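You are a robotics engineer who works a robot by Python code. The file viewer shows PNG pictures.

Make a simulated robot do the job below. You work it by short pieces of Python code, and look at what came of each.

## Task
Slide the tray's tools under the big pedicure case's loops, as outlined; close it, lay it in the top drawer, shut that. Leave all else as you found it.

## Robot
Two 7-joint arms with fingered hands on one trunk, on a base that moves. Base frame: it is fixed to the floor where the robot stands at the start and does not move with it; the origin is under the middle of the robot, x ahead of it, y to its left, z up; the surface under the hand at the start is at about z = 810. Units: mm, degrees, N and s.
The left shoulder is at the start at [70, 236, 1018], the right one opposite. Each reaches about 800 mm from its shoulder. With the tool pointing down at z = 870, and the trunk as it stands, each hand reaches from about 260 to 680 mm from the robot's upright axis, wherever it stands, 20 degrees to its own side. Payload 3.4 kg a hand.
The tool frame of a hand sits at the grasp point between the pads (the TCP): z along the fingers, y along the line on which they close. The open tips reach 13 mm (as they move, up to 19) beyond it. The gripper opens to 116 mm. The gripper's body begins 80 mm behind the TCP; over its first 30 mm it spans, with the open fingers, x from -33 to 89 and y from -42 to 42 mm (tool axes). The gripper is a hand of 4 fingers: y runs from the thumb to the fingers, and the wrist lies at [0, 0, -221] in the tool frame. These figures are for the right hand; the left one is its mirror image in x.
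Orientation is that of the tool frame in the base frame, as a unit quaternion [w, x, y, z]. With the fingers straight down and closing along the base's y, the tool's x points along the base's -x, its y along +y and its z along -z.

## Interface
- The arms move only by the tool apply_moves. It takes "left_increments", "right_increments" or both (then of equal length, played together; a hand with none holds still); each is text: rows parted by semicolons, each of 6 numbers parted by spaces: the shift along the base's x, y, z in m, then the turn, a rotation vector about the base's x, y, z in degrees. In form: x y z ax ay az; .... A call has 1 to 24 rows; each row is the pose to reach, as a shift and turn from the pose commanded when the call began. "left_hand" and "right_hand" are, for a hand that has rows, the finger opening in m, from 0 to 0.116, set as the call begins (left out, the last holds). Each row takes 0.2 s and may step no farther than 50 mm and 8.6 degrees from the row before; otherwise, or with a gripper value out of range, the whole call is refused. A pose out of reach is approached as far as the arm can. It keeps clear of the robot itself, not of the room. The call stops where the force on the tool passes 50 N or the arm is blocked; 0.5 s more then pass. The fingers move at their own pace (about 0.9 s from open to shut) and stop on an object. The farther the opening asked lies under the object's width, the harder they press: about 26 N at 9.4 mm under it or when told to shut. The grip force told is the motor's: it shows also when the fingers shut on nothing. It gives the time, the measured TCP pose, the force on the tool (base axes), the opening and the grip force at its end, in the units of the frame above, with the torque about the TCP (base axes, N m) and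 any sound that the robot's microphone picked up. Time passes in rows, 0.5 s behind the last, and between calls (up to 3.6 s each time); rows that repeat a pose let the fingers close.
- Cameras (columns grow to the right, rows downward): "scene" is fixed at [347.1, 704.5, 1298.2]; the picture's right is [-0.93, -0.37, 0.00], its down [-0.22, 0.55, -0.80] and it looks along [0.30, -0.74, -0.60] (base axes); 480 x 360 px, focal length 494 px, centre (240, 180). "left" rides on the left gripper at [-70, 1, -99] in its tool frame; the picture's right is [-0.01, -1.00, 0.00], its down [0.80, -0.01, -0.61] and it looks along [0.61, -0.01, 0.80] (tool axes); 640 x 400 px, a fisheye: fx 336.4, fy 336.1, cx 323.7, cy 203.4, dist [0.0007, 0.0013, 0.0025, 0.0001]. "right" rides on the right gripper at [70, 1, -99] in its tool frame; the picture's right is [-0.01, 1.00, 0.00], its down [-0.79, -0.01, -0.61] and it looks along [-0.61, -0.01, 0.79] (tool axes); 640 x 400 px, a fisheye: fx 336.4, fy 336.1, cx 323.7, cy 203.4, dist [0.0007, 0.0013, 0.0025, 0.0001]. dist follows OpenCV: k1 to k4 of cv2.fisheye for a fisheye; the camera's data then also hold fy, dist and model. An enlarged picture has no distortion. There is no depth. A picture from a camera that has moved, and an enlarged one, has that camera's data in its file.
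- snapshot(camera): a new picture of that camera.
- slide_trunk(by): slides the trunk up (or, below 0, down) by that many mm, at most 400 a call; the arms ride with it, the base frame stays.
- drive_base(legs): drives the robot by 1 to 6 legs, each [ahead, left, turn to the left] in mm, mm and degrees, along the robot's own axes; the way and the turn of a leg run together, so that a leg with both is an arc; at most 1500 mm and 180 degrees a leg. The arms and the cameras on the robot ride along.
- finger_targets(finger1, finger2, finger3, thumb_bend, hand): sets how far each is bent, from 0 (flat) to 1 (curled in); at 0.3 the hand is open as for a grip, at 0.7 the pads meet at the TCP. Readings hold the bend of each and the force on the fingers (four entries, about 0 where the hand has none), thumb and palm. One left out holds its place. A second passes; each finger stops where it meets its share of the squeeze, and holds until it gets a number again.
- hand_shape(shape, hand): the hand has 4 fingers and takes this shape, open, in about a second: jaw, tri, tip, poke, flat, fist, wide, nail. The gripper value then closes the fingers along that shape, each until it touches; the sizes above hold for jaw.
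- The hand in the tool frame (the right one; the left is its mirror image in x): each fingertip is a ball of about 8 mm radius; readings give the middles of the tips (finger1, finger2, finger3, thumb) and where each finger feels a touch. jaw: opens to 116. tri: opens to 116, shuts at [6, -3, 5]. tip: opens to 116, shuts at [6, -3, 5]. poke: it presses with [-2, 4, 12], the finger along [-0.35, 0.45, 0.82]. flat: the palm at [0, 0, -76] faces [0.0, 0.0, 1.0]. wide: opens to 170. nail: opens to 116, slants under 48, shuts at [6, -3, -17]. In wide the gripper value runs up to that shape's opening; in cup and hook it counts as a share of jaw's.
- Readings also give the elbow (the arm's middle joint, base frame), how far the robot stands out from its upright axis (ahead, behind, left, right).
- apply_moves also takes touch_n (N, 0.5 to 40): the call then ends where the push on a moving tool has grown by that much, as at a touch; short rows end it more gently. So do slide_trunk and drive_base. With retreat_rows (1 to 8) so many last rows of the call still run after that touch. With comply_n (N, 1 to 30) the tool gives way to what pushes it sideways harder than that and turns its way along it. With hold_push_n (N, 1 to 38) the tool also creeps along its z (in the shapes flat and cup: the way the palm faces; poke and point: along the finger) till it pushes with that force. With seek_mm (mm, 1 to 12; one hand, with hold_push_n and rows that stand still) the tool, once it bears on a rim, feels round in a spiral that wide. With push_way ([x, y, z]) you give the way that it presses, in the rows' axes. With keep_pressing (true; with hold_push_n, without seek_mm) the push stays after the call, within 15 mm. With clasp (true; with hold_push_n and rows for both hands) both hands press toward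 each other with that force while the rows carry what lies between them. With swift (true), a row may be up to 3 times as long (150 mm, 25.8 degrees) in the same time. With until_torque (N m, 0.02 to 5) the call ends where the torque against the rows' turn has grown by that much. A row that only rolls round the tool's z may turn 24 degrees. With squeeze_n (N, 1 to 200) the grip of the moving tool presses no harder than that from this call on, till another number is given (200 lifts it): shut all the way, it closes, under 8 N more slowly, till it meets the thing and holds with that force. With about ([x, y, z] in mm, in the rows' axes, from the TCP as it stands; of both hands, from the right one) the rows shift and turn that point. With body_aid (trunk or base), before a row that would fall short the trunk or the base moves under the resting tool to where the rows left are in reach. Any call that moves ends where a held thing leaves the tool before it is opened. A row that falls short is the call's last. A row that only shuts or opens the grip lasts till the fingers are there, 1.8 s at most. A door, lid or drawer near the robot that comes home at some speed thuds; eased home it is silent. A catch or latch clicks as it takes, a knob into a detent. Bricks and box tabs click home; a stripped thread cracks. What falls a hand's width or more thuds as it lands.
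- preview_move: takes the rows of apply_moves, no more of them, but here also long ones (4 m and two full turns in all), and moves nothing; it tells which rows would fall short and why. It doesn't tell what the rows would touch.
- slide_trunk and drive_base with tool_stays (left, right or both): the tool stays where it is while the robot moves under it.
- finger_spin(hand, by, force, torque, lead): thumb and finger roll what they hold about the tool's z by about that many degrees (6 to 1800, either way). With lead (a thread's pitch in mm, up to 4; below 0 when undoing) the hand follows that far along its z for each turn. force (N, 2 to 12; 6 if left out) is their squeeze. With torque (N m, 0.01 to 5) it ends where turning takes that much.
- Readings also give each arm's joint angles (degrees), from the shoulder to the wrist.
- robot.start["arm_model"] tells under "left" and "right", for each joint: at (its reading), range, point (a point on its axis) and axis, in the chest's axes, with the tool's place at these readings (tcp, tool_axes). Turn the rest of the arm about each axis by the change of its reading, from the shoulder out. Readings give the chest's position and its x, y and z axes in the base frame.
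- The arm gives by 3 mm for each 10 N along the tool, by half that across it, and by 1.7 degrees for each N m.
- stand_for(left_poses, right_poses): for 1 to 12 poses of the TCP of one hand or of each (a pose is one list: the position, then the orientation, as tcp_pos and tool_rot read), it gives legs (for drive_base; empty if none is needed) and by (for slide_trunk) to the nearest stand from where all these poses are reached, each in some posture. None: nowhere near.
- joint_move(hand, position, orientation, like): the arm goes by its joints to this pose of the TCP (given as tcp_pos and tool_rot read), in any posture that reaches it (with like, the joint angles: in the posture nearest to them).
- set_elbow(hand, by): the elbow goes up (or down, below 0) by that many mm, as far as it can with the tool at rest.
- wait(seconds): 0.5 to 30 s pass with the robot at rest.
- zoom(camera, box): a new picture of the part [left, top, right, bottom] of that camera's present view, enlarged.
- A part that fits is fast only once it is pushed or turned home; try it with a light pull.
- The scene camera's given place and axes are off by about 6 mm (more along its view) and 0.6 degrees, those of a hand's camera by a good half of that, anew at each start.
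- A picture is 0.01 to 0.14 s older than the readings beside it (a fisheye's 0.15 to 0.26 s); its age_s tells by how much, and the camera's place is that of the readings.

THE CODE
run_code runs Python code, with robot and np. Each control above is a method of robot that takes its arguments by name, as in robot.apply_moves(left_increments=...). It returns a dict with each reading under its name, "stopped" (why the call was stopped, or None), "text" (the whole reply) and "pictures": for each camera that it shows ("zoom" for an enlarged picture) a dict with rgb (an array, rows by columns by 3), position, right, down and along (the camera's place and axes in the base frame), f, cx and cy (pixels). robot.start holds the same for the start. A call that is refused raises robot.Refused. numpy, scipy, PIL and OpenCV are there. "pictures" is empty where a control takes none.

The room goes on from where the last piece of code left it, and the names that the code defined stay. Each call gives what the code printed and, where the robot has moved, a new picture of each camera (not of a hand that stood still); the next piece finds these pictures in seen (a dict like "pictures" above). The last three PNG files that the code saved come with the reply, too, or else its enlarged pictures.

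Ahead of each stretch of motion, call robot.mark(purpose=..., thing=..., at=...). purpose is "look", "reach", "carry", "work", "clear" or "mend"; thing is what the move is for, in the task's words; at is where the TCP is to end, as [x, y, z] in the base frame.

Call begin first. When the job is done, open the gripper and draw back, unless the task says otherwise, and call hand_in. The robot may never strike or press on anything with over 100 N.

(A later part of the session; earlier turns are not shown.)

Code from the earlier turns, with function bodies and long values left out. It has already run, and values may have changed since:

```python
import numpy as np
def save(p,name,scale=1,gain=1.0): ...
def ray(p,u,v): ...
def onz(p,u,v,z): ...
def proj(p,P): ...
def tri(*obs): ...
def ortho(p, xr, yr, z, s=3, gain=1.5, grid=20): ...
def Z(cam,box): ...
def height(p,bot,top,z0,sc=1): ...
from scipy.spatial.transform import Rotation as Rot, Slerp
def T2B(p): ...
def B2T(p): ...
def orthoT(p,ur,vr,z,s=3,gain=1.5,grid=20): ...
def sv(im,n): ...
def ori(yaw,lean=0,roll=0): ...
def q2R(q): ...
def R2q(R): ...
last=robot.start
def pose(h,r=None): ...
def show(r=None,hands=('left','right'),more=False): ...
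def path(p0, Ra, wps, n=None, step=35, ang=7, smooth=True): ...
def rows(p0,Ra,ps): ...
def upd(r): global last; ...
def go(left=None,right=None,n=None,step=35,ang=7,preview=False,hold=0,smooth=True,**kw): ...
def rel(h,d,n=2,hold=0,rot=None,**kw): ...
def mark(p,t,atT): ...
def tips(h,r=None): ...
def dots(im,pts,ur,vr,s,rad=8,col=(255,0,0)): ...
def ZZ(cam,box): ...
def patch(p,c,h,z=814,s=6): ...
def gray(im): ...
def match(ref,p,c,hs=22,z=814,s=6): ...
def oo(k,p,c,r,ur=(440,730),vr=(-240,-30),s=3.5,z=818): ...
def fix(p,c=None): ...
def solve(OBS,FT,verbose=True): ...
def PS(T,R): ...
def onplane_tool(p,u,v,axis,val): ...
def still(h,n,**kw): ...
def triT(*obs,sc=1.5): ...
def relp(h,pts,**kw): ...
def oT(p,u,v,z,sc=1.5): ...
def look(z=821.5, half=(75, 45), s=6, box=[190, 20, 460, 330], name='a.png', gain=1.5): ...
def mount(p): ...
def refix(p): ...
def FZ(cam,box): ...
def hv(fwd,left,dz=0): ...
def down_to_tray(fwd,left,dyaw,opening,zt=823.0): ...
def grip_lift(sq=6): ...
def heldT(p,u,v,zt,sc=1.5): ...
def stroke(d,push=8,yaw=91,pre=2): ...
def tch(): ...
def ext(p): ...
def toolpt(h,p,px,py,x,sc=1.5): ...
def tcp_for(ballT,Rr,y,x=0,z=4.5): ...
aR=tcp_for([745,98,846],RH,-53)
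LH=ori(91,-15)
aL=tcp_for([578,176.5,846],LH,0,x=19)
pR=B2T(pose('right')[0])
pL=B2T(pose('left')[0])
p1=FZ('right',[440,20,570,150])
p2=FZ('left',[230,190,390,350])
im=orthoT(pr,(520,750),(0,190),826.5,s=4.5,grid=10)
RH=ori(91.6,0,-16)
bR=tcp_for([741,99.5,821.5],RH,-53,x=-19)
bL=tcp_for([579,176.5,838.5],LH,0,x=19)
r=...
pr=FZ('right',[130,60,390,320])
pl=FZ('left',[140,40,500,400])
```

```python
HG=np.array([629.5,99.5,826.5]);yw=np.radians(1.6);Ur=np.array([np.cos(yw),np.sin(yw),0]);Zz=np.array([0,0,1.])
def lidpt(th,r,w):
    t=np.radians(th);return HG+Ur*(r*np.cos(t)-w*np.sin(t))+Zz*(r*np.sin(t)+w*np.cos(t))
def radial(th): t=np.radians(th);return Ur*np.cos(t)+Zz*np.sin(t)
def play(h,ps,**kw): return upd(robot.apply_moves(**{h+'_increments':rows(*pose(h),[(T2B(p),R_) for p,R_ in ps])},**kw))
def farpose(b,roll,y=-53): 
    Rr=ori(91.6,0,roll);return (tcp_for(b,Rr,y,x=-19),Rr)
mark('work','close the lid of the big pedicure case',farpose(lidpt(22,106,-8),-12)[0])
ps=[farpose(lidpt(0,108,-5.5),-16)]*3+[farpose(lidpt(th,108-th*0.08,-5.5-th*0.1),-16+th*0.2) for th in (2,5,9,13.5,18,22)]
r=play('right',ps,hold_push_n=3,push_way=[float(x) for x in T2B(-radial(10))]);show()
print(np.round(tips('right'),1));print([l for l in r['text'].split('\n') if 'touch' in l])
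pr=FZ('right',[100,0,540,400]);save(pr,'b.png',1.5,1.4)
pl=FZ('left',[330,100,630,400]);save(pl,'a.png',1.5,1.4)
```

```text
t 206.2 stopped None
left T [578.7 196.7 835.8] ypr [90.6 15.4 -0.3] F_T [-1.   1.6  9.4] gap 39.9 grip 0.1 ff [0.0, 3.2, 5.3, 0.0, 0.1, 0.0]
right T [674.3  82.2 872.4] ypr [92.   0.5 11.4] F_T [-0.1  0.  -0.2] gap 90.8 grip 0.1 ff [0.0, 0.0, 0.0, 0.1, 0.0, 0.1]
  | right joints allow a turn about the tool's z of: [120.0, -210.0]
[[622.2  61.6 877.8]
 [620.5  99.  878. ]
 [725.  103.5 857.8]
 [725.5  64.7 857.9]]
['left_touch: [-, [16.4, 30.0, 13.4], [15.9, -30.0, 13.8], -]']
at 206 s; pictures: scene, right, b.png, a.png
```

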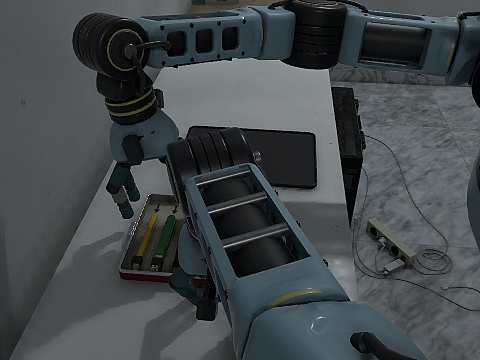

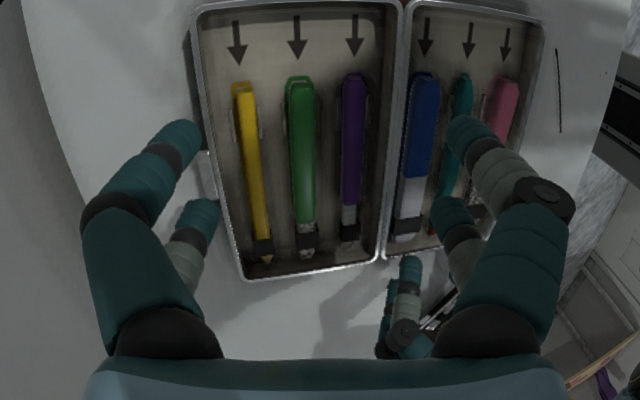

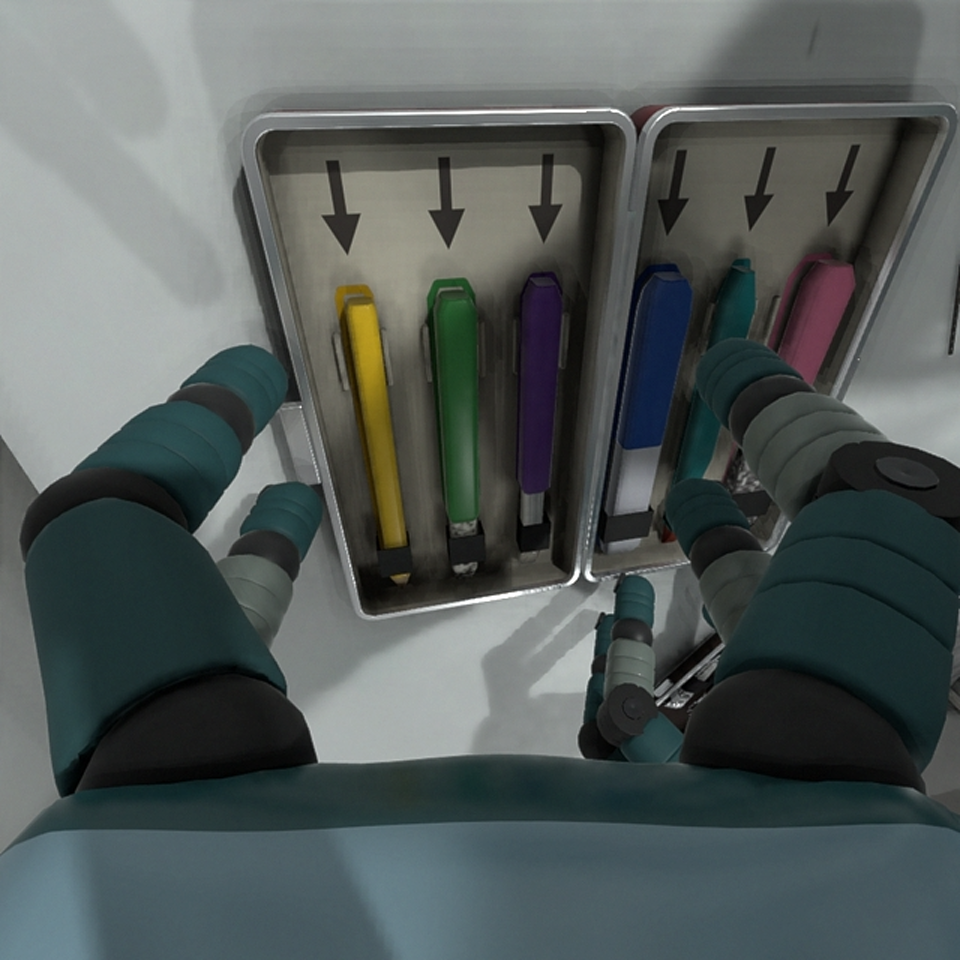

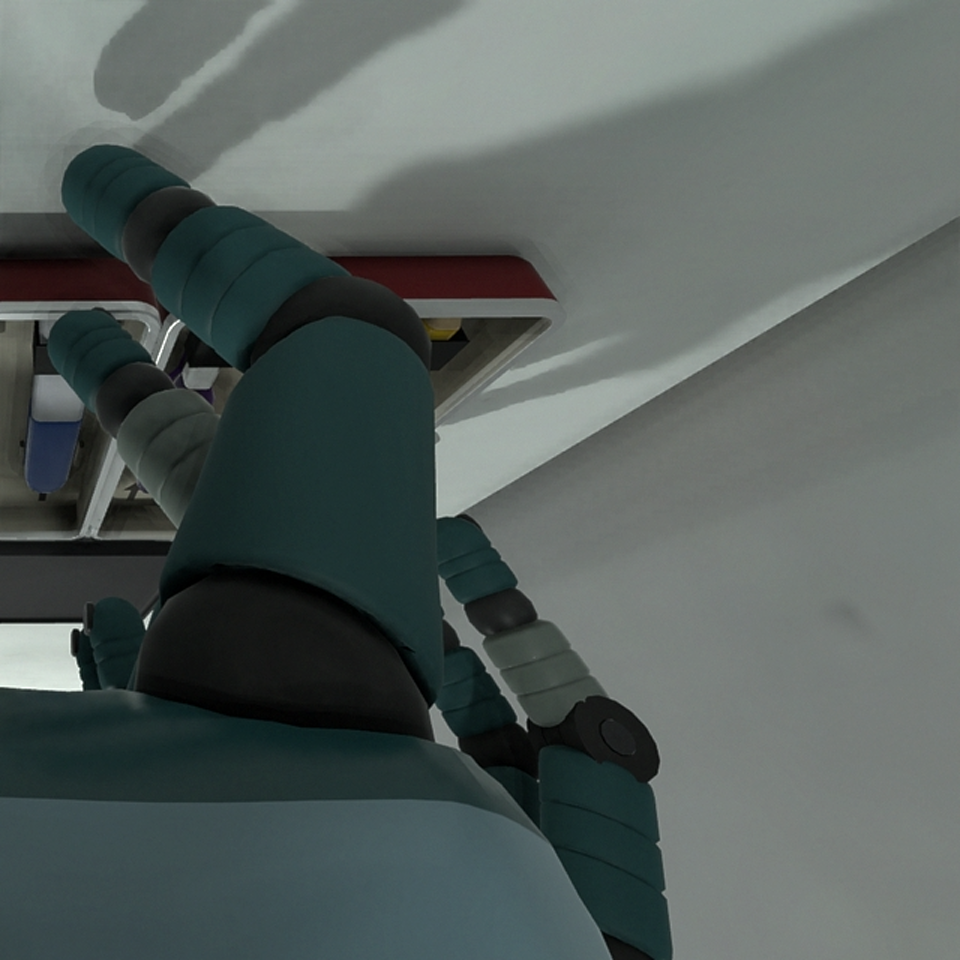

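```python
print(last['text'])
im=orthoT(pr,(520,750),(0,190),826.5,s=4.5,grid=10);im=dots(im,tips('right'),(520,750),(0,190),4.5);sv(im,'c.png')
p3=FZ('right',[170,120,260,210]);save(p3,'a.png',1.5,1.4)
s3=FZ('scene',[90,170,210,290]);save(s3,'b.png',1.5,1.6)
```

```text
t: 206.2
left_tcp_pos: [511.0, 335.3, 835.8]
left_tool_rot: [0.079, 0.787, -0.602, 0.108]
left_force: [-1.4, 1.3, 9.4]
left_still pressing with: 8
left_wrist_torque: [-0.11, -0.14, -0.01]
left_finger_gap: 39.9
left_grip_force: 0.1
left_shape: jaw
left_bend: [0.56, 0.56, 0.56, 0.56]
left_finger forces: [0.0, 3.2, 5.3, 0.0, 0.1, 0.0]
left_fingertips: [[-19.5, 27.6, 4.1], [19.3, 27.5, 3.8], [19.2, -27.7, 4.9], [-18.6, -28.2, 3.5]]
left_touch: [-, [16.4, 30.0, 13.4], [15.9, -30.0, 13.8], -]
left_joint angles: [107.9, 42.3, -105.5, 111.6, -72.9, 68.0, 65.7]
left_elbow: [286.0, 611.2, 1084.8]
right_tcp_pos: [632.2, 248.4, 872.4]
right_tool_rot: [0.082, 0.797, -0.596, -0.056]
right_force: [-0.1, 0.0, -0.2]
right_wrist_torque: [0.01, 0.0, 0.01]
right_finger_gap: 90.8
right_grip_force: 0.1
right_shape: tip
right_bend: [0.39, 0.39, 0.39, 0.39]
right_finger forces: [0.0, 0.0, 0.0, 0.1, 0.0, 0.1]
right_fingertips: [[18.8, 52.7, 5.3], [-18.6, 53.2, 4.8], [-19.7, -53.3, 4.0], [19.1, -52.5, 4.4]]
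right_joint angles: [93.1, 6.2, -81.4, 53.2, -84.7, 107.1, 47.1]
right_elbow: [504.8, 9.8, 1044.9]
right joints allow a turn about the tool's z of: [120.0, -210.0]
trunk travel left (down, up): [-533.0, 407.0]
robot x, y, heading: [116.3, 150.8, 14.6]
stands out: [628.0, 263.0, 468.0, 307.0]
chest position: [114.1, 153.6, 1025.9]
chest axes: [[0.9677, 0.252, -0.0022], [-0.252, 0.9677, -0.0008], [0.0019, 0.0013, 1.0]]
at 206 s; pictures: c.png, a.png, b.png
```

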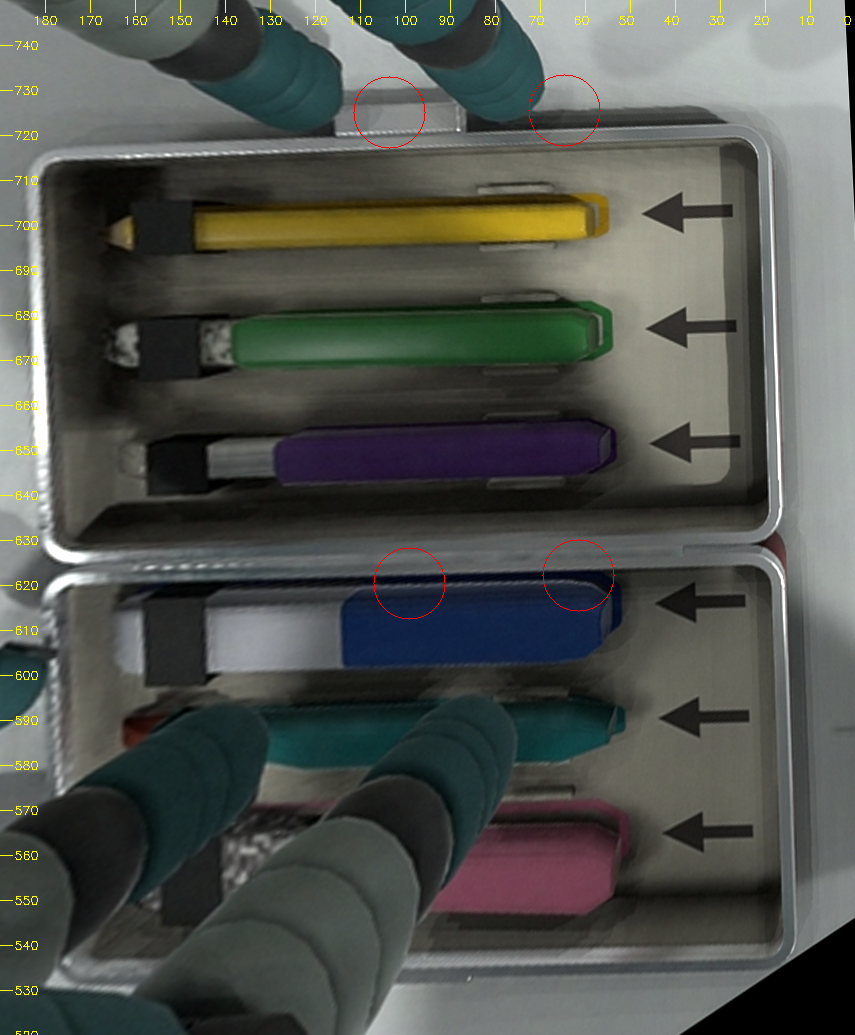

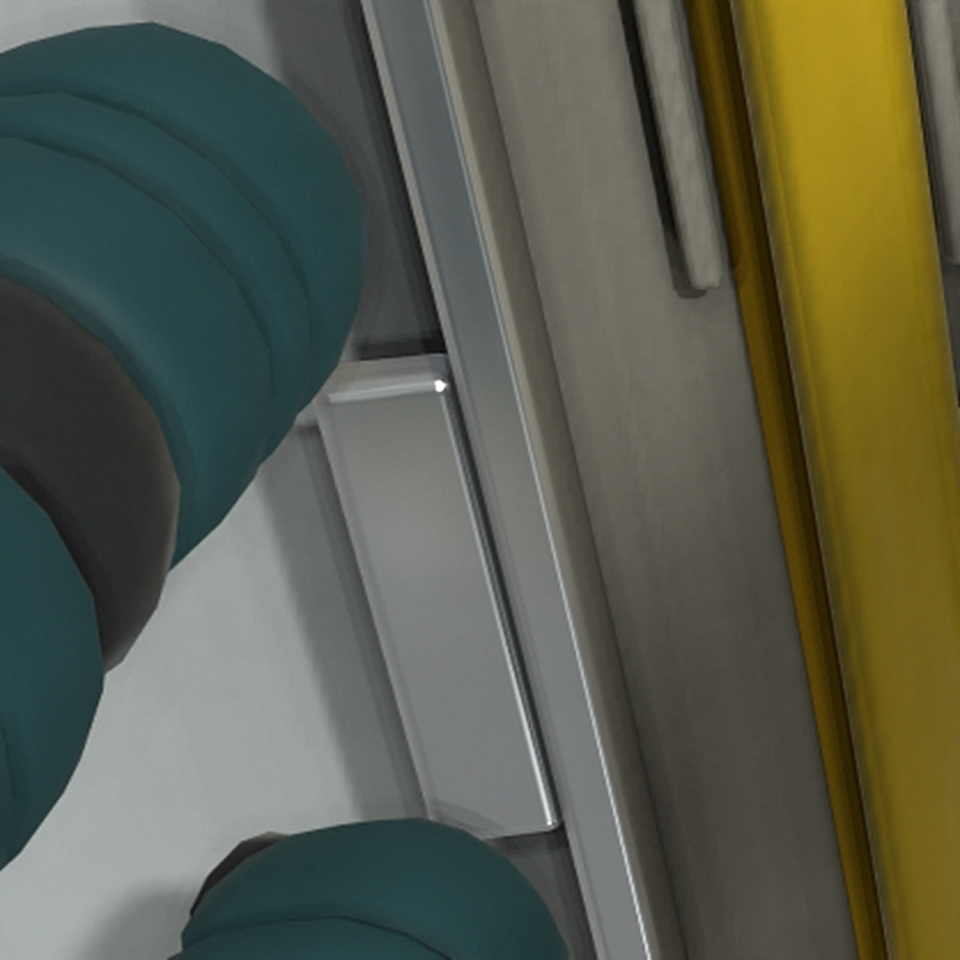

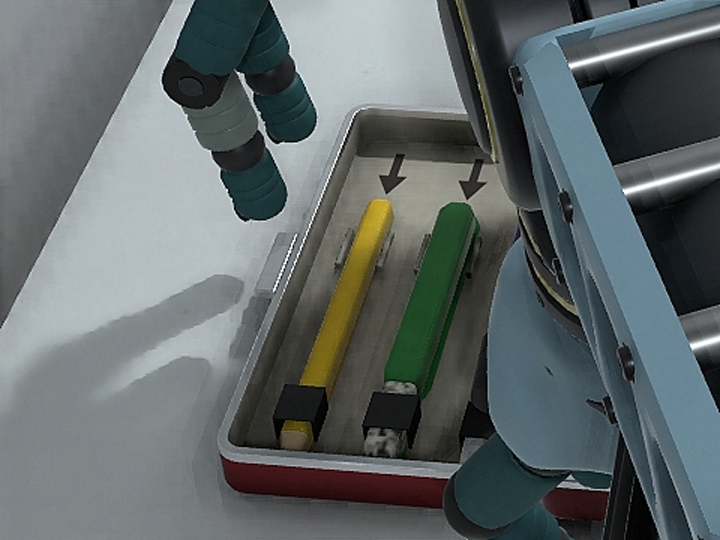

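```python
im=orthoT(pr,(600,740),(0,70),826.8,s=8,grid=10);sv(im,'c.png')
yw=np.radians(2.0);Ur=np.array([np.cos(yw),np.sin(yw),0]);HG=np.array([629.0,18.3,826.8])
def pin(th,tilt,yaw,r=68,w=-3):
    s=1 if yaw<90 else -1
    Rr=ori(yaw,s*tilt,0);return (tcp_for(lidpt(th,r,w),Rr,0,x=19*s),Rr)
for yaw in (2,182):
    for tl in (45,60):
        seq=[pin(0,0,yaw)]+[pin(th,th*tl/105,yaw) for th in (20,40,60,80,105)]
        print(yaw,tl,seq[-1][0].round(0),B2T(seq[-1][1].apply([0,0,1])).round(2))
        r=robot.preview_move(right_increments=rows(*pose('right'),[(T2B(p),R_) for p,R_ in seq]));print(r['text'][:400])
```

```text
2 45 [625.  18. 910.] [ 0.71  0.02 -0.71]
every row is in reach
right fingertips at the last pose, as now bent (base frame): [[576.0, 221.0, 893.0], [602.0, 229.0, 920.0], [632.0, 127.0, 919.0], [607.0, 120.0, 892.0]]
2 60 [620.  18. 912.] [ 0.87  0.03 -0.5 ]
every row is in reach
right fingertips at the last pose, as now bent (base frame): [[577.0, 221.0, 893.0], [595.0, 226.0, 926.0], [625.0, 125.0, 926.0], [607.0, 120.0, 893.0]]
182 45 [625.  18. 910.] [ 0.71  0.02 -0.71]
every row is in reach
right fingertips at the last pose, as now bent (base frame): [[632.0, 127.0, 920.0], [606.0, 119.0, 893.0], [577.0, 221.0, 893.0], [603.0, 229.0, 919.0]]
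182 60 [620.  18. 912.] [ 0.87  0.03 -0.5 ]
every row is in reach
right fingertips at the last pose, as now bent (base frame): [[625.0, 125.0, 926.0], [606.0, 119.0, 893.0], [577.0, 221.0, 893.0], [595.0, 227.0, 926.0]]
at 206 s; pictures: scene, c.png
```

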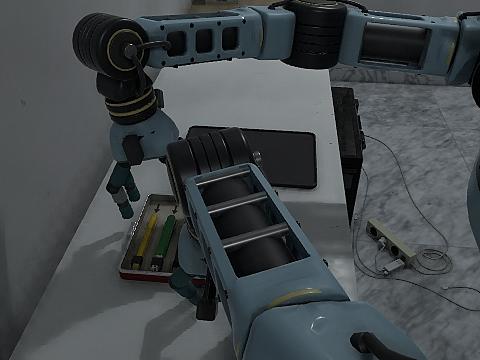

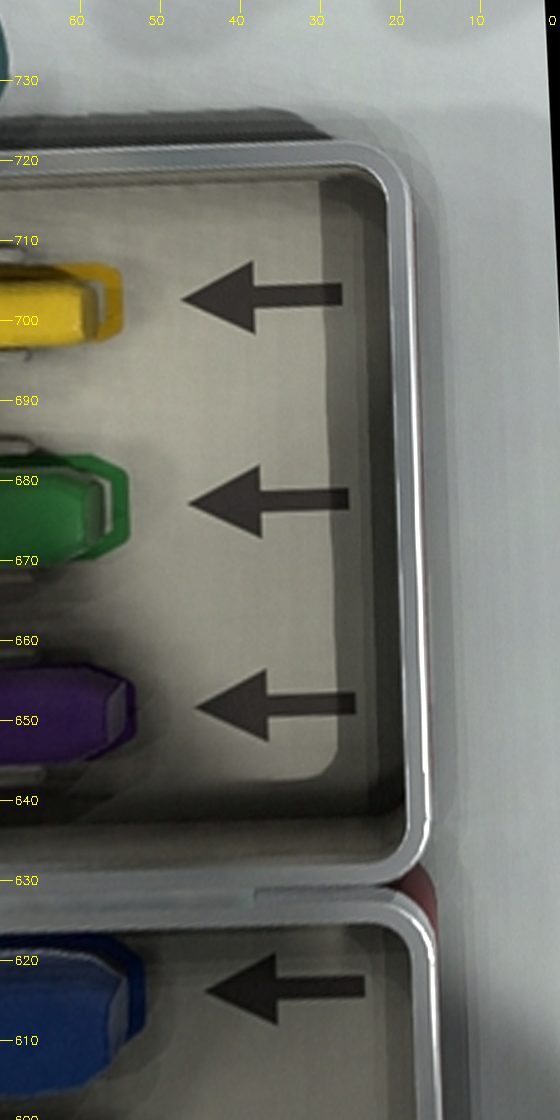

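```python
HG=np.array([628.8,17.0,826.8])
a,Ra=pin(0,0,2,r=68,w=15)
mark('reach','wall of the lid of the big pedicure case',pin(0,0,2)[0])
r=go(right=[(a,Ra)],ang=8,right_hand=0.016);show(more=True);print(np.round(tips('right'),1))
pr=FZ('right',[140,20,500,380]);save(pr,'b.png',1.5,1.4)
im=orthoT(pr,(600,750),(-20,70),826.8,s=6,grid=10);im=dots(im,tips('right'),(600,750),(-20,70),6);sv(im,'c.png')
```

```text
t 209.4 stopped None
left T [578.2 196.7 836. ] ypr [90.7 15.4 -0.1] F_T [-0.8  0.4  9.3] gap 40.4 grip 0.0 ff [0.0, 3.9, 5.1, 0.0, 0.0, 0.1]
   tips [[-19.5, 27.6, 4.1], [19.0, 28.8, 5.4], [19.2, -27.7, 4.9], [-18.6, -28.2, 3.5]] j [107.8, 42.5, -105.4, 111.6, -72.8, 68.1, 65.5] elbow [ 426.  523. 1086.] tq [-0.2, -0.09, -0.04]
right T [715.9  19.4 846.7] ypr [ 2.1 -0.4  0.3] F_T [ 0.1 -0.1  0.4] gap 14.8 grip 0.0 ff [0.0, 0.0, 0.0, 0.0, 0.0, 0.0]
   tips [[19.5, 16.5, 5.2], [-18.5, 16.3, 4.8], [-19.1, -16.5, 5.4], [19.3, -16.1, 4.4]] j [91.5, 19.9, -84.1, 66.4, -91.5, 95.8, 134.5] elbow [ 482. -181. 1034.] tq [-0.04, 0.0, 0.02]
  | right joints allow a turn about the tool's z of: [30.0, -300.0]
[[695.8  35.2 841.5]
 [733.8  36.4 842.1]
 [735.6   3.6 841.3]
 [697.2   2.6 842.1]]
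at 209 s; pictures: scene, right, b.png, c.png
```

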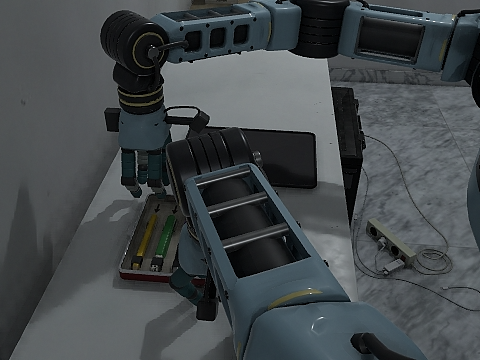

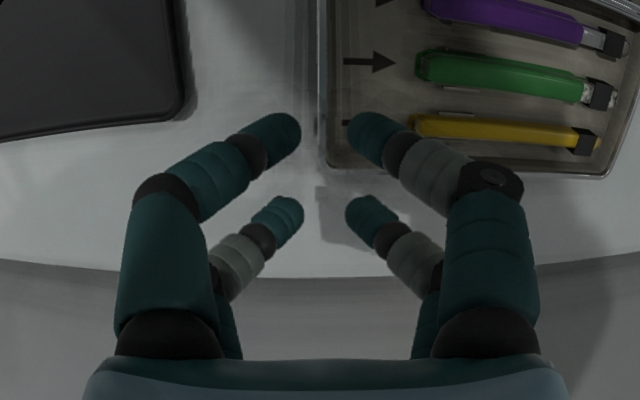

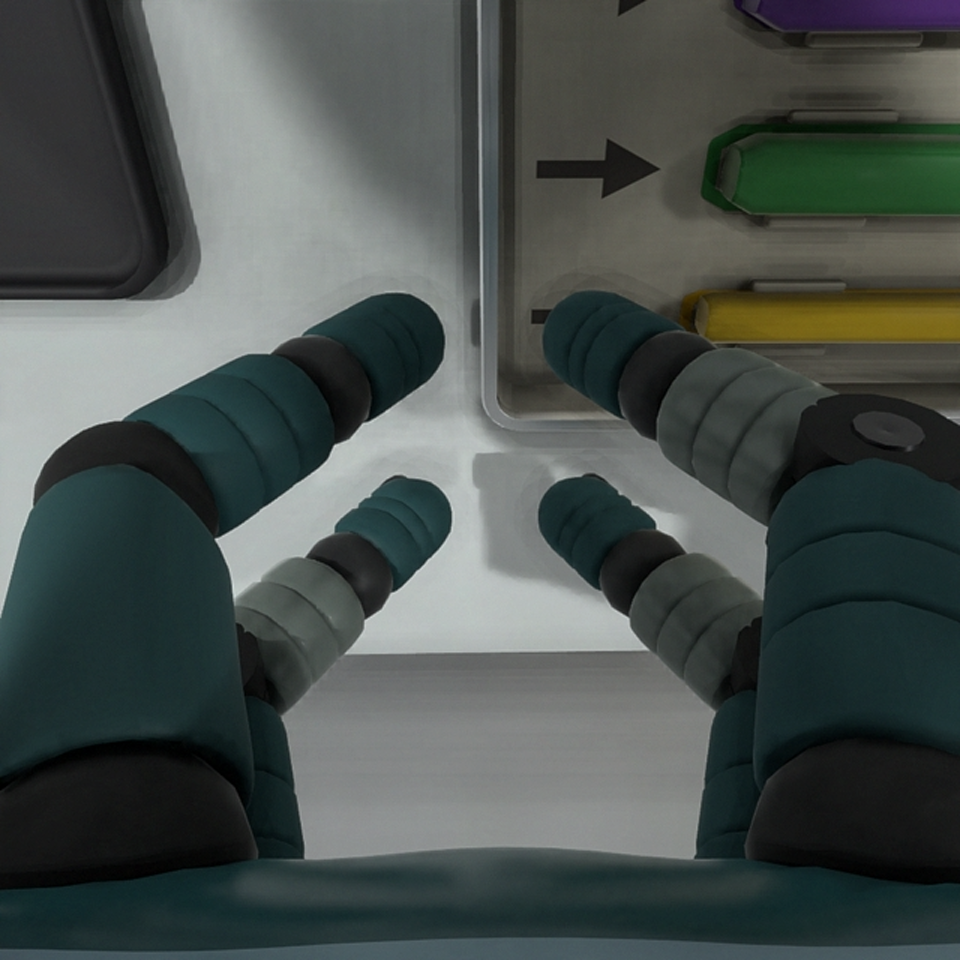

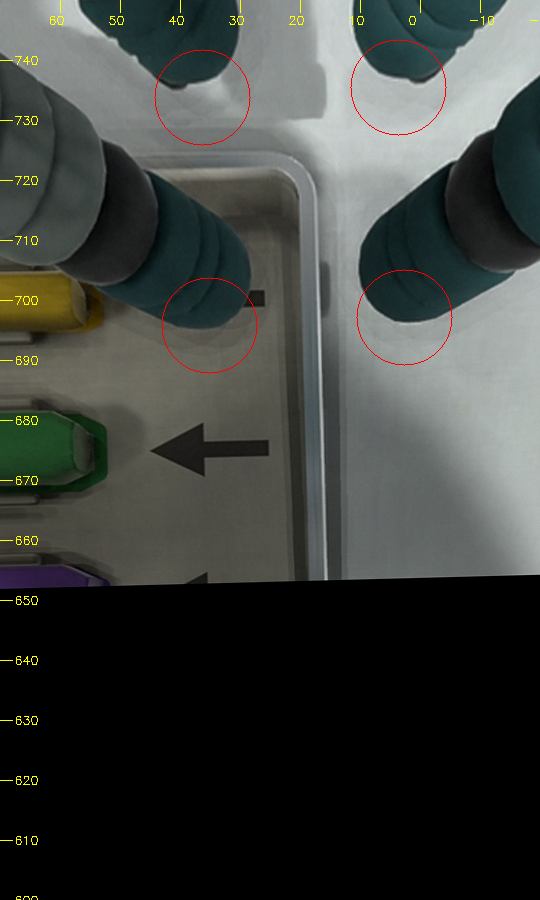

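```python
r=go(right=[(np.array([717.5,18.8,829.8]),ori(2))],n=3);show(hands=('right',))
if not r['stopped']:
    r=still('right',7,hold_push_n=2,right_hand=0.0,squeeze_n=22);show(more=True)
print(np.round(tips('right'),1));print([l for l in r['text'].split('\n') if 'touch' in l])
pr=FZ('right',[200,20,440,260]);save(pr,'b.png',1.5,1.4)
```

```text
t 210.6 stopped None
right T [718.8  16.7 830.3] ypr [ 1.6 -0.   0.3] F_T [ 1.  -0.3  0.3] gap 14.8 grip 0.0 ff [0.0, 0.1, 0.1, 0.1, 0.0, 0.0]
  | right joints allow a turn about the tool's z of: [40.0, -300.0]
t 212.5 stopped None
left T [578.2 196.7 835.5] ypr [90.7 15.4 -0.1] F_T [-0.3  1.5  8.2] gap 40.3 grip 0.0 ff [0.1, 3.3, 5.0, 0.0, 0.1, 0.0]
   tips [[-19.5, 27.6, 4.1], [19.0, 27.4, 3.7], [18.6, -27.6, 3.7], [-18.6, -28.2, 3.5]] j [107.8, 42.4, -105.4, 111.6, -72.9, 68.1, 65.6] elbow [ 426.  523. 1086.] tq [-0.13, -0.11, 0.01]
right T [718.5  17.3 828.8] ypr [1.7 0.  0.5] F_T [ 1.2 -0.2  2.8] gap 0.0 grip 22.3 ff [21.8, 0.0, 0.1, 0.0, 22.8, 0.0]
   tips [[18.9, 7.1, 3.9], [-18.9, 5.0, 4.2], [-18.7, -4.4, 4.2], [17.5, -5.0, 4.3]] j [89.8, 19.6, -84.8, 65.3, -92.1, 94.4, 134.1] elbow [ 485. -179. 1028.] tq [-0.01, -0.04, -0.01]
  | right joints allow a turn about the tool's z of: [40.0, -300.0]
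[[699.4  23.9 825. ]
 [737.3  22.9 824.6]
 [737.3  13.5 824.5]
 [701.2  11.9 824.5]]
['left_touch: [-, [17.2, 30.1, 13.6], [15.9, -31.3, 13.3], -]', 'right_touch: [[18.8, 2.3, 4.0], -, -, [17.9, -0.7, 3.8]]']
at 213 s; pictures: scene, right, b.png
```

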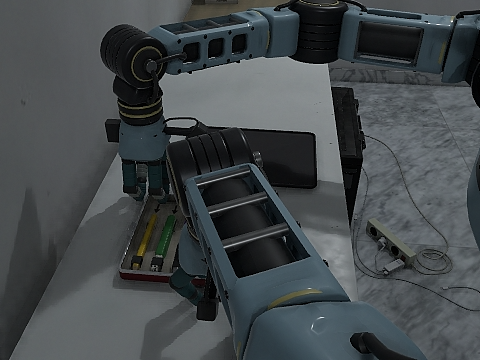

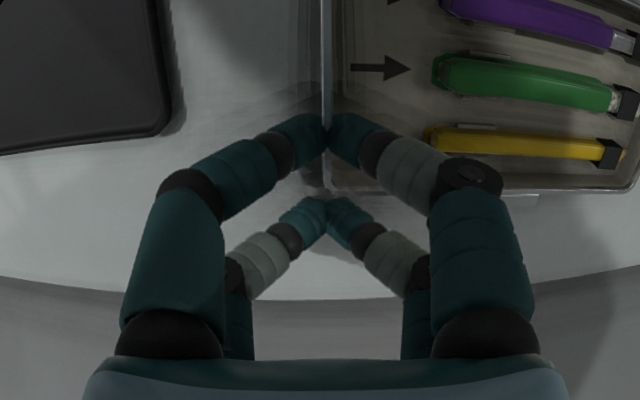

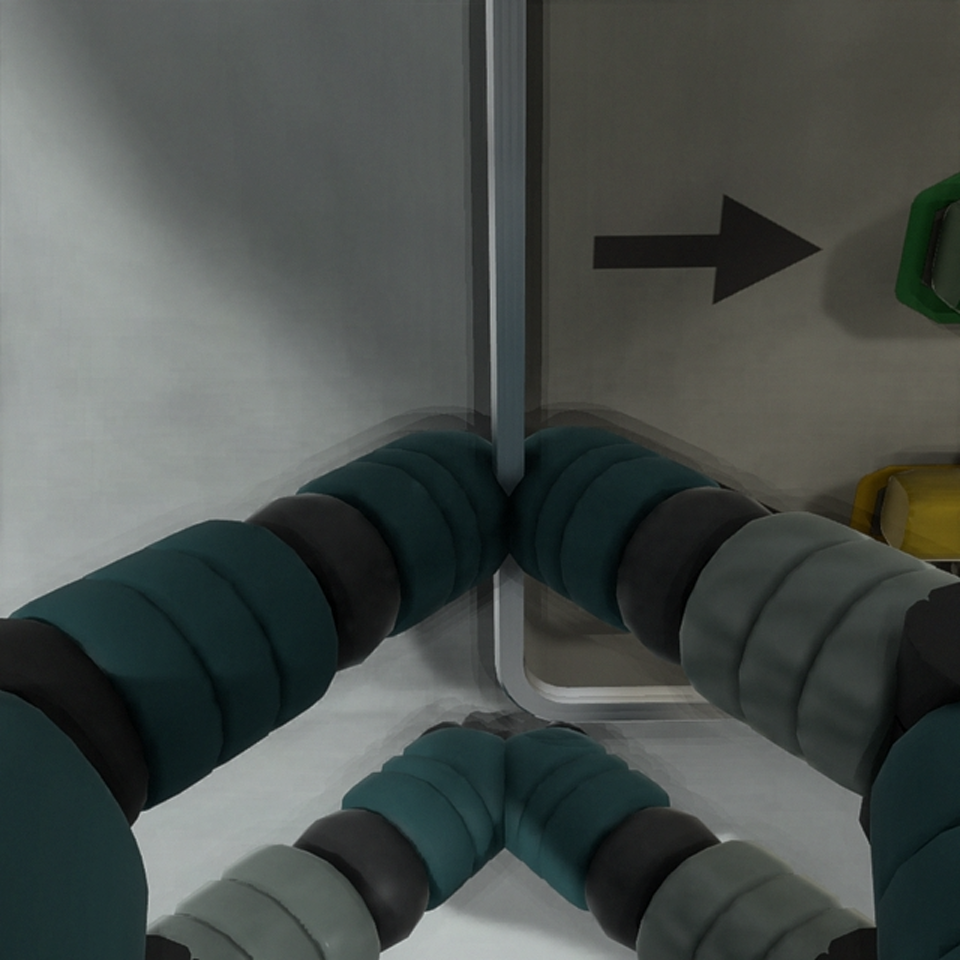

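```python
tp=np.array(tips('right'));pc=(tp[0]+tp[3])/2
HG=np.array([629.6,pc[1]-(pc[0]-629.6)*np.tan(yw),827.0]);r0=(pc-HG)@Ur;w0=pc[2]-HG[2];print(pc,r0,w0)
p0,R0_=pose('right');off=R0_.inv().apply(T2B(pc)-p0)
def pin2(th,tilt,r=None,w=None):
    Rr=Rot.from_rotvec(T2B(np.cross(Ur,Zz))*np.radians(tilt))*R0_
    return (lidpt(th,r0 if r is None else r,w0 if w is None else w)-B2T(Rr.apply(off)),Rr)
print(pin2(0,0)[0],B2T(p0),B2T(pin2(105,60)[1].apply([0,0,1])),pin2(105,60)[0])
mark('work','close the lid of the big pedicure case',pin2(108,62)[0])
r=play('right',[pin2(th,th*0.62) for th in (1.5,5,11,18,26,33,38,40)]);show(more=True)
print([l for l in r['text'].split('\n') if 'touch' in l])
```

```text
[700.3   17.89 824.72] 70.74558234321087 -2.275742051484144
[718.53  17.35 828.8 ] [718.53  17.35 828.8 ] [ 0.86  0.04 -0.5 ] [619.1   13.87 913.72]
t 214.6 stopped None
left T [578.4 196.4 835.8] ypr [90.7 15.3 -0. ] F_T [-2.5  3.1  6.7] gap 40.3 grip 0.1 ff [0.0, 3.5, 4.4, 0.0, 0.0, 0.0]
   tips [[-19.5, 27.6, 4.1], [18.8, 28.7, 4.5], [18.7, -27.8, 5.0], [-18.6, -28.2, 3.5]] j [107.8, 42.3, -105.4, 111.4, -72.7, 68.3, 65.5] elbow [ 429.  521. 1087.] tq [-0.13, -0.05, -0.06]
right T [700.3  17.3 880.4] ypr [  1.9 -25.2  -0. ] F_T [ 2.4 -2.9 -0.7] gap 0.0 grip 21.8 ff [19.9, 0.0, 0.0, 0.0, 22.4, 0.1]
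   tips [[18.9, 7.1, 3.9], [-18.9, 5.0, 4.2], [-18.7, -4.4, 4.2], [17.5, -5.0, 4.3]] j [94.0, 35.4, -84.9, 101.1, -108.1, 85.5, 153.9] elbow [ 456. -255. 1045.] tq [0.0, -0.11, 0.03]
  | right joints allow a turn about the tool's z of: [20.0, -320.0]
['left_touch: [-, [16.0, 30.7, 12.6], [16.4, -30.1, 13.8], -]', 'right_touch: [[19.4, 1.5, 3.7], -, -, [18.6, -0.5, 4.2]]']
at 215 s; pictures: scene, right
```

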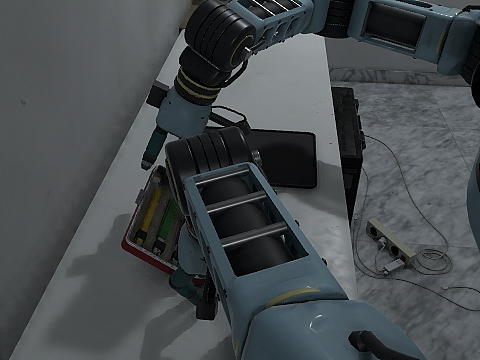

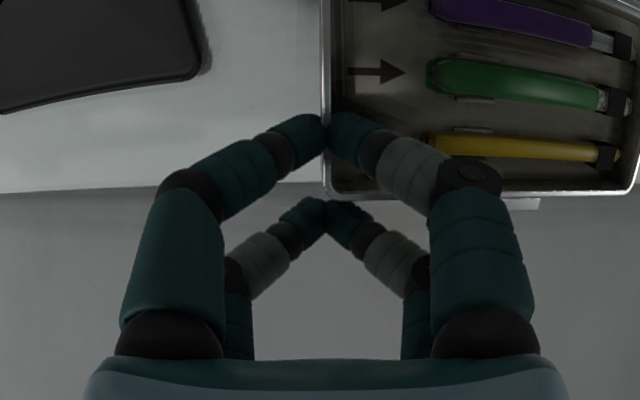

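```python
def vshift(pr_,dv): return (pr_[0]+np.array([0,dv,0]),pr_[1])
seq=[pin2(th,25+(th-40)*0.9) for th in (42,47,54,60,64,65)]
pv=robot.preview_move(right_increments=rows(*pose('right'),[(T2B(p),R_) for p,R_ in seq+[pin2(th,47.5+(th-65)*0.3) for th in (75,85,95,105,112)]]));print(pv['text'][:300])
r=play('right',seq);show(more=True)
print([l for l in r['text'].split('\n') if 'touch' in l])
pl=FZ('left',[240,0,640,400]);save(pl,'a.png',1.5,1.4)
```

```text
every row is in reach
right fingertips at the last pose, as now bent (base frame): [[580.0, 172.0, 892.0], [598.0, 175.0, 925.0], [600.0, 166.0, 925.0], [584.0, 160.0, 893.0]]
t 216.4 stopped None
left T [578.4 195.4 836.5] ypr [90.7 15.5  0. ] F_T [-0.7  2.1  8.7] gap 40.3 grip 0.1 ff [0.0, 4.7, 4.3, 0.0, 0.0, 0.0]
   tips [[-19.5, 27.6, 4.1], [18.7, 26.8, 5.0], [18.7, -29.3, 5.1], [-18.6, -28.2, 3.5]] j [107.8, 42.4, -105.4, 111.4, -72.7, 68.2, 65.6] elbow [ 429.  521. 1087.] tq [-0.13, -0.04, -0.02]
right T [670.1  14.8 905.6] ypr [  1.6 -47.2   0.7] F_T [ 1.1 -2.5 -0.5] gap 0.0 grip 22.1 ff [20.6, 0.0, 0.0, 0.0, 22.9, 0.0]
   tips [[18.9, 7.1, 3.9], [-18.9, 5.0, 4.2], [-18.7, -4.4, 4.2], [17.5, -5.0, 4.3]] j [93.6, 44.7, -87.4, 125.8, -131.6, 83.5, 171.0] elbow [ 433. -290. 1040.] tq [0.0, -0.06, -0.02]
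  | right joints allow a turn about the tool's z of: [30.0, -360.0]
['left_touch: [-, [15.0, 30.2, 13.4], [17.1, -31.1, 13.7], -]', 'right_touch: [[18.9, 2.6, 4.1], -, -, [18.5, -0.3, 4.1]]']
at 216 s; pictures: scene, right, a.png
```

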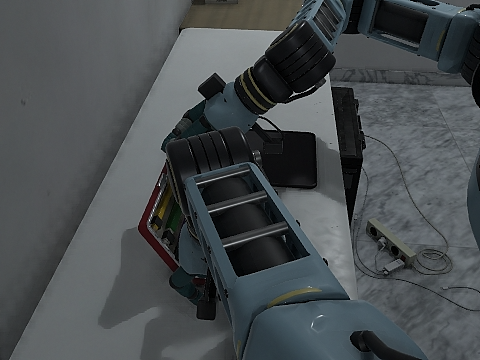

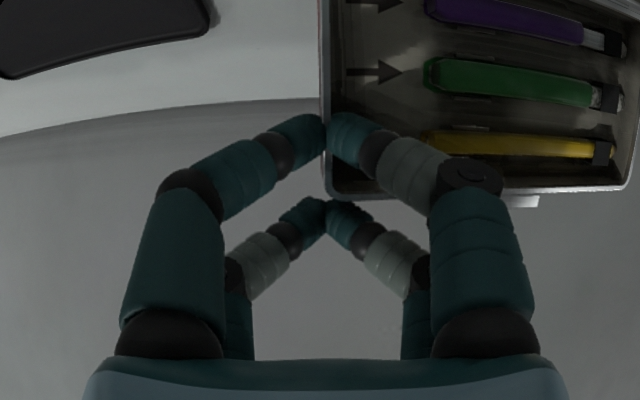

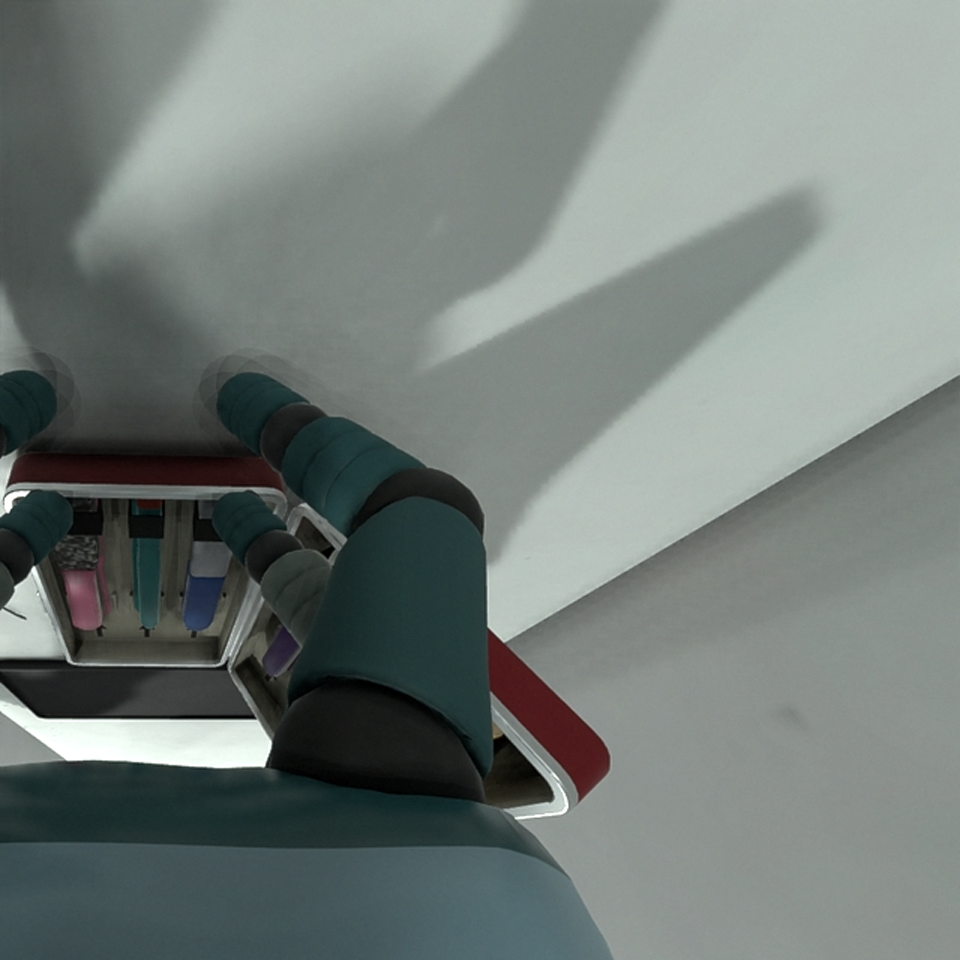

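```python
def lidv(th,r,w,v):
    p=lidpt(th,r,w);d=np.array([-np.sin(yw),np.cos(yw),0]);return p+d*(v-HG[1])
def cage(th,tilt,r,w=-8.2,v=124):
    Rr=ori(92,0,tilt);return (tcp_for(lidv(th,r,w,v),Rr,0),Rr)
hL=cage(110,20,122);print(hL[0],B2T(hL[1].apply([0,0,1])))
mark('reach','top edge of the lid of the big pedicure case',cage(110,20,84)[0])
pL,RL=pose('left');pL=B2T(pL)
r=go(left=[(pL+[-2,4,45],RL),(np.array([582,175,935.]),ori(91.5,-8,10)),hL],left_hand=0.036);show()
if not r['stopped']:
    mark('work','close the lid of the big pedicure case',pin2(110,61)[0])
    seq=[pin2(th,47.5+(th-65)*0.3,r=r0-0.5) for th in (67,72,79,87,95,102,107,110)]
    r=play('right',seq,hold_push_n=4,push_way=[0,0,-1]);show(more=True)
print([l for l in r['text'].split('\n') if 'touch' in l])
pl=FZ('left',[120,0,520,400]);save(pl,'a.png',1.5,1.4)
s3=FZ('scene',[80,130,280,330]);save(s3,'b.png',1.5,1.6)
```

```text
[590.27 122.69 948.68] [ 0.34  0.01 -0.94]
t 219.1 stopped None
left T [591.3 124.7 946.4] ypr [ 92.2  -0.3 -20. ] F_T [-0.1 -0.4 -0.3] gap 35.1 grip 0.0 ff [0.0, 0.1, 0.0, 0.0, 0.0, 0.1]
right T [670.6  15.7 905.6] ypr [  1.6 -47.    0.8] F_T [-0.4 -1.1 -1.7] gap 0.0 grip 22.3 ff [21.7, 0.0, 0.1, 0.0, 21.6, 0.0]
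  | left joints allow a turn about the tool's z of: [170.0, -90.0]
t 221.3 stopped None
left T [591.2 124.8 946.2] ypr [ 92.2  -0.3 -20.1] F_T [ 0.6 -0.1 -0.1] gap 35.1 grip 0.0 ff [0.1, 0.0, 0.0, 0.0, 0.0, 0.0]
   tips [[-19.5, 26.0, 5.1], [19.3, 25.5, 5.2], [18.6, -26.2, 5.2], [-19.6, -25.7, 5.0]] j [125.5, 18.5, -101.5, 104.7, -77.6, 81.2, 85.7] elbow [ 437.  416. 1179.] tq [0.0, -0.03, -0.01]
right T [611.7  12.4 902.2] ypr [  0.7 -61.1   1.6] F_T [0.7 0.3 2.2] gap 0.0 grip 22.1 ff [21.7, 0.0, 0.1, 0.1, 22.0, 0.0]
   tips [[18.9, 7.1, 3.9], [-18.9, 5.0, 4.2], [-18.7, -4.4, 4.2], [18.7, -5.4, 4.4]] j [71.1, 47.0, -77.4, 144.2, -160.5, 96.7, 173.7] elbow [ 415. -297.  965.] tq [-0.03, 0.02, -0.08]
  | right joints allow a turn about the tool's z of: [0.0, -360.0]
['right_touch: [[19.4, 2.3, 4.8], -, -, [18.6, -0.7, 3.9]]']
at 221 s; pictures: scene, right, left, a.png, b.png
```

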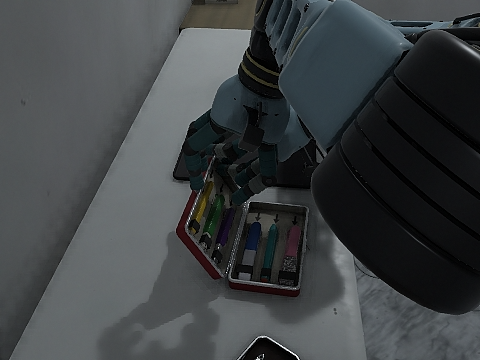

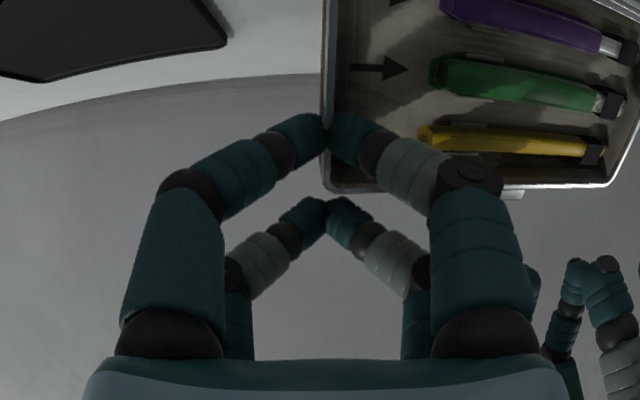

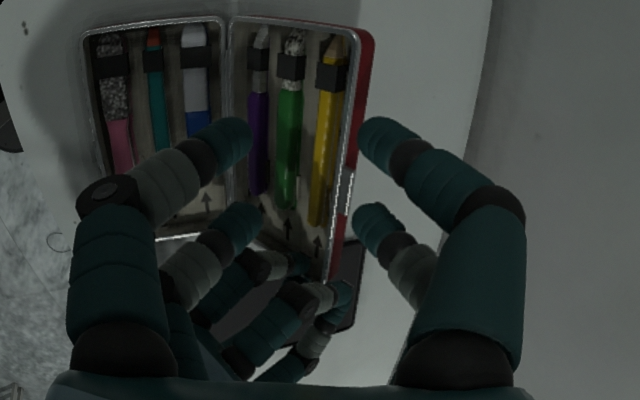

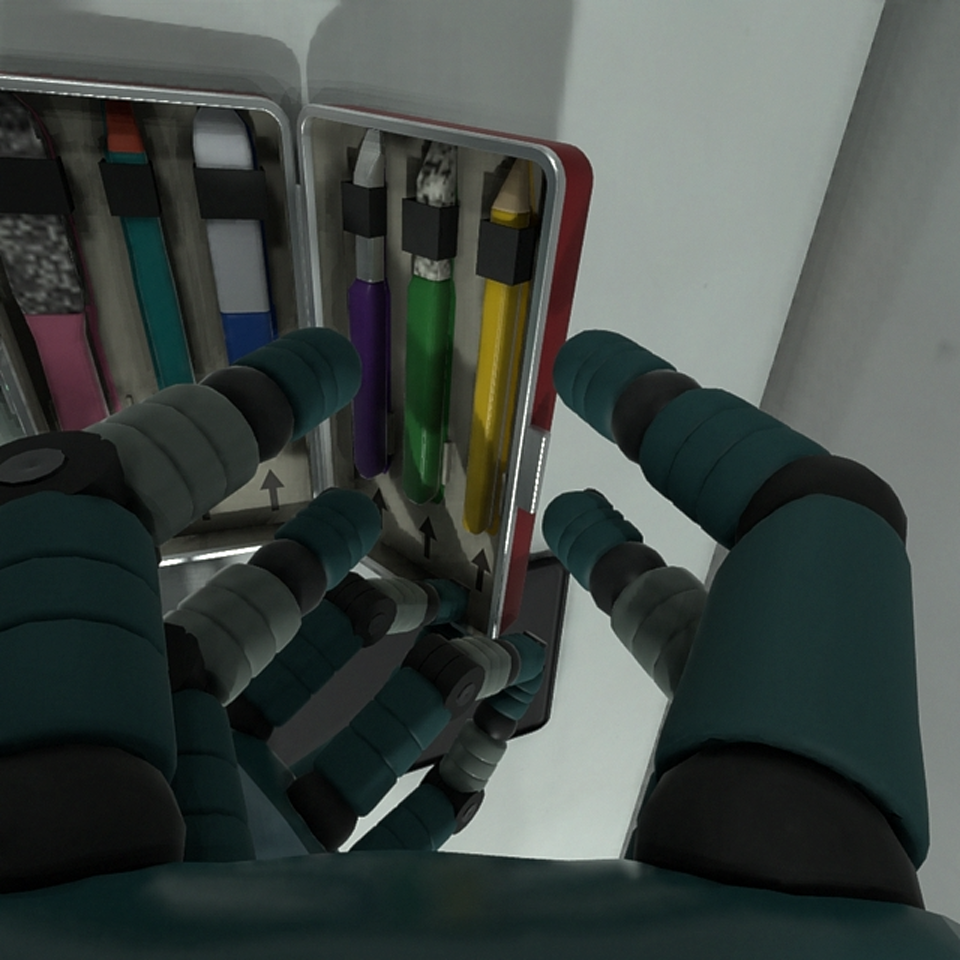

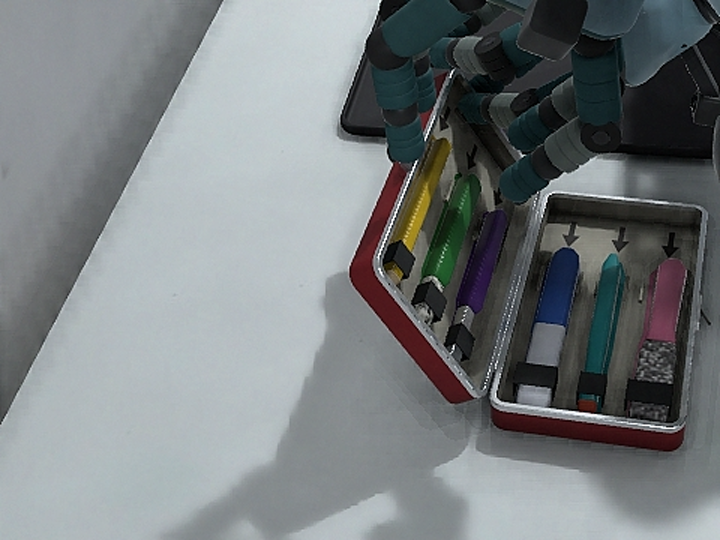

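```python
s3=FZ('scene',[200,170,350,320]);save(s3,'b.png',1.5,1.6);print(s3['rgb'].shape)
pl2=FZ('left',[0,0,330,330]);save(pl2,'a.png',1.5,1.8)
im=orthoT(s3,(430,620),(0,200),811,s=4.5,grid=10,gain=1.7);sv(im,'c.png')
```

```text
(360, 480, 3)
at 221 s; pictures: b.png, a.png, c.png
```

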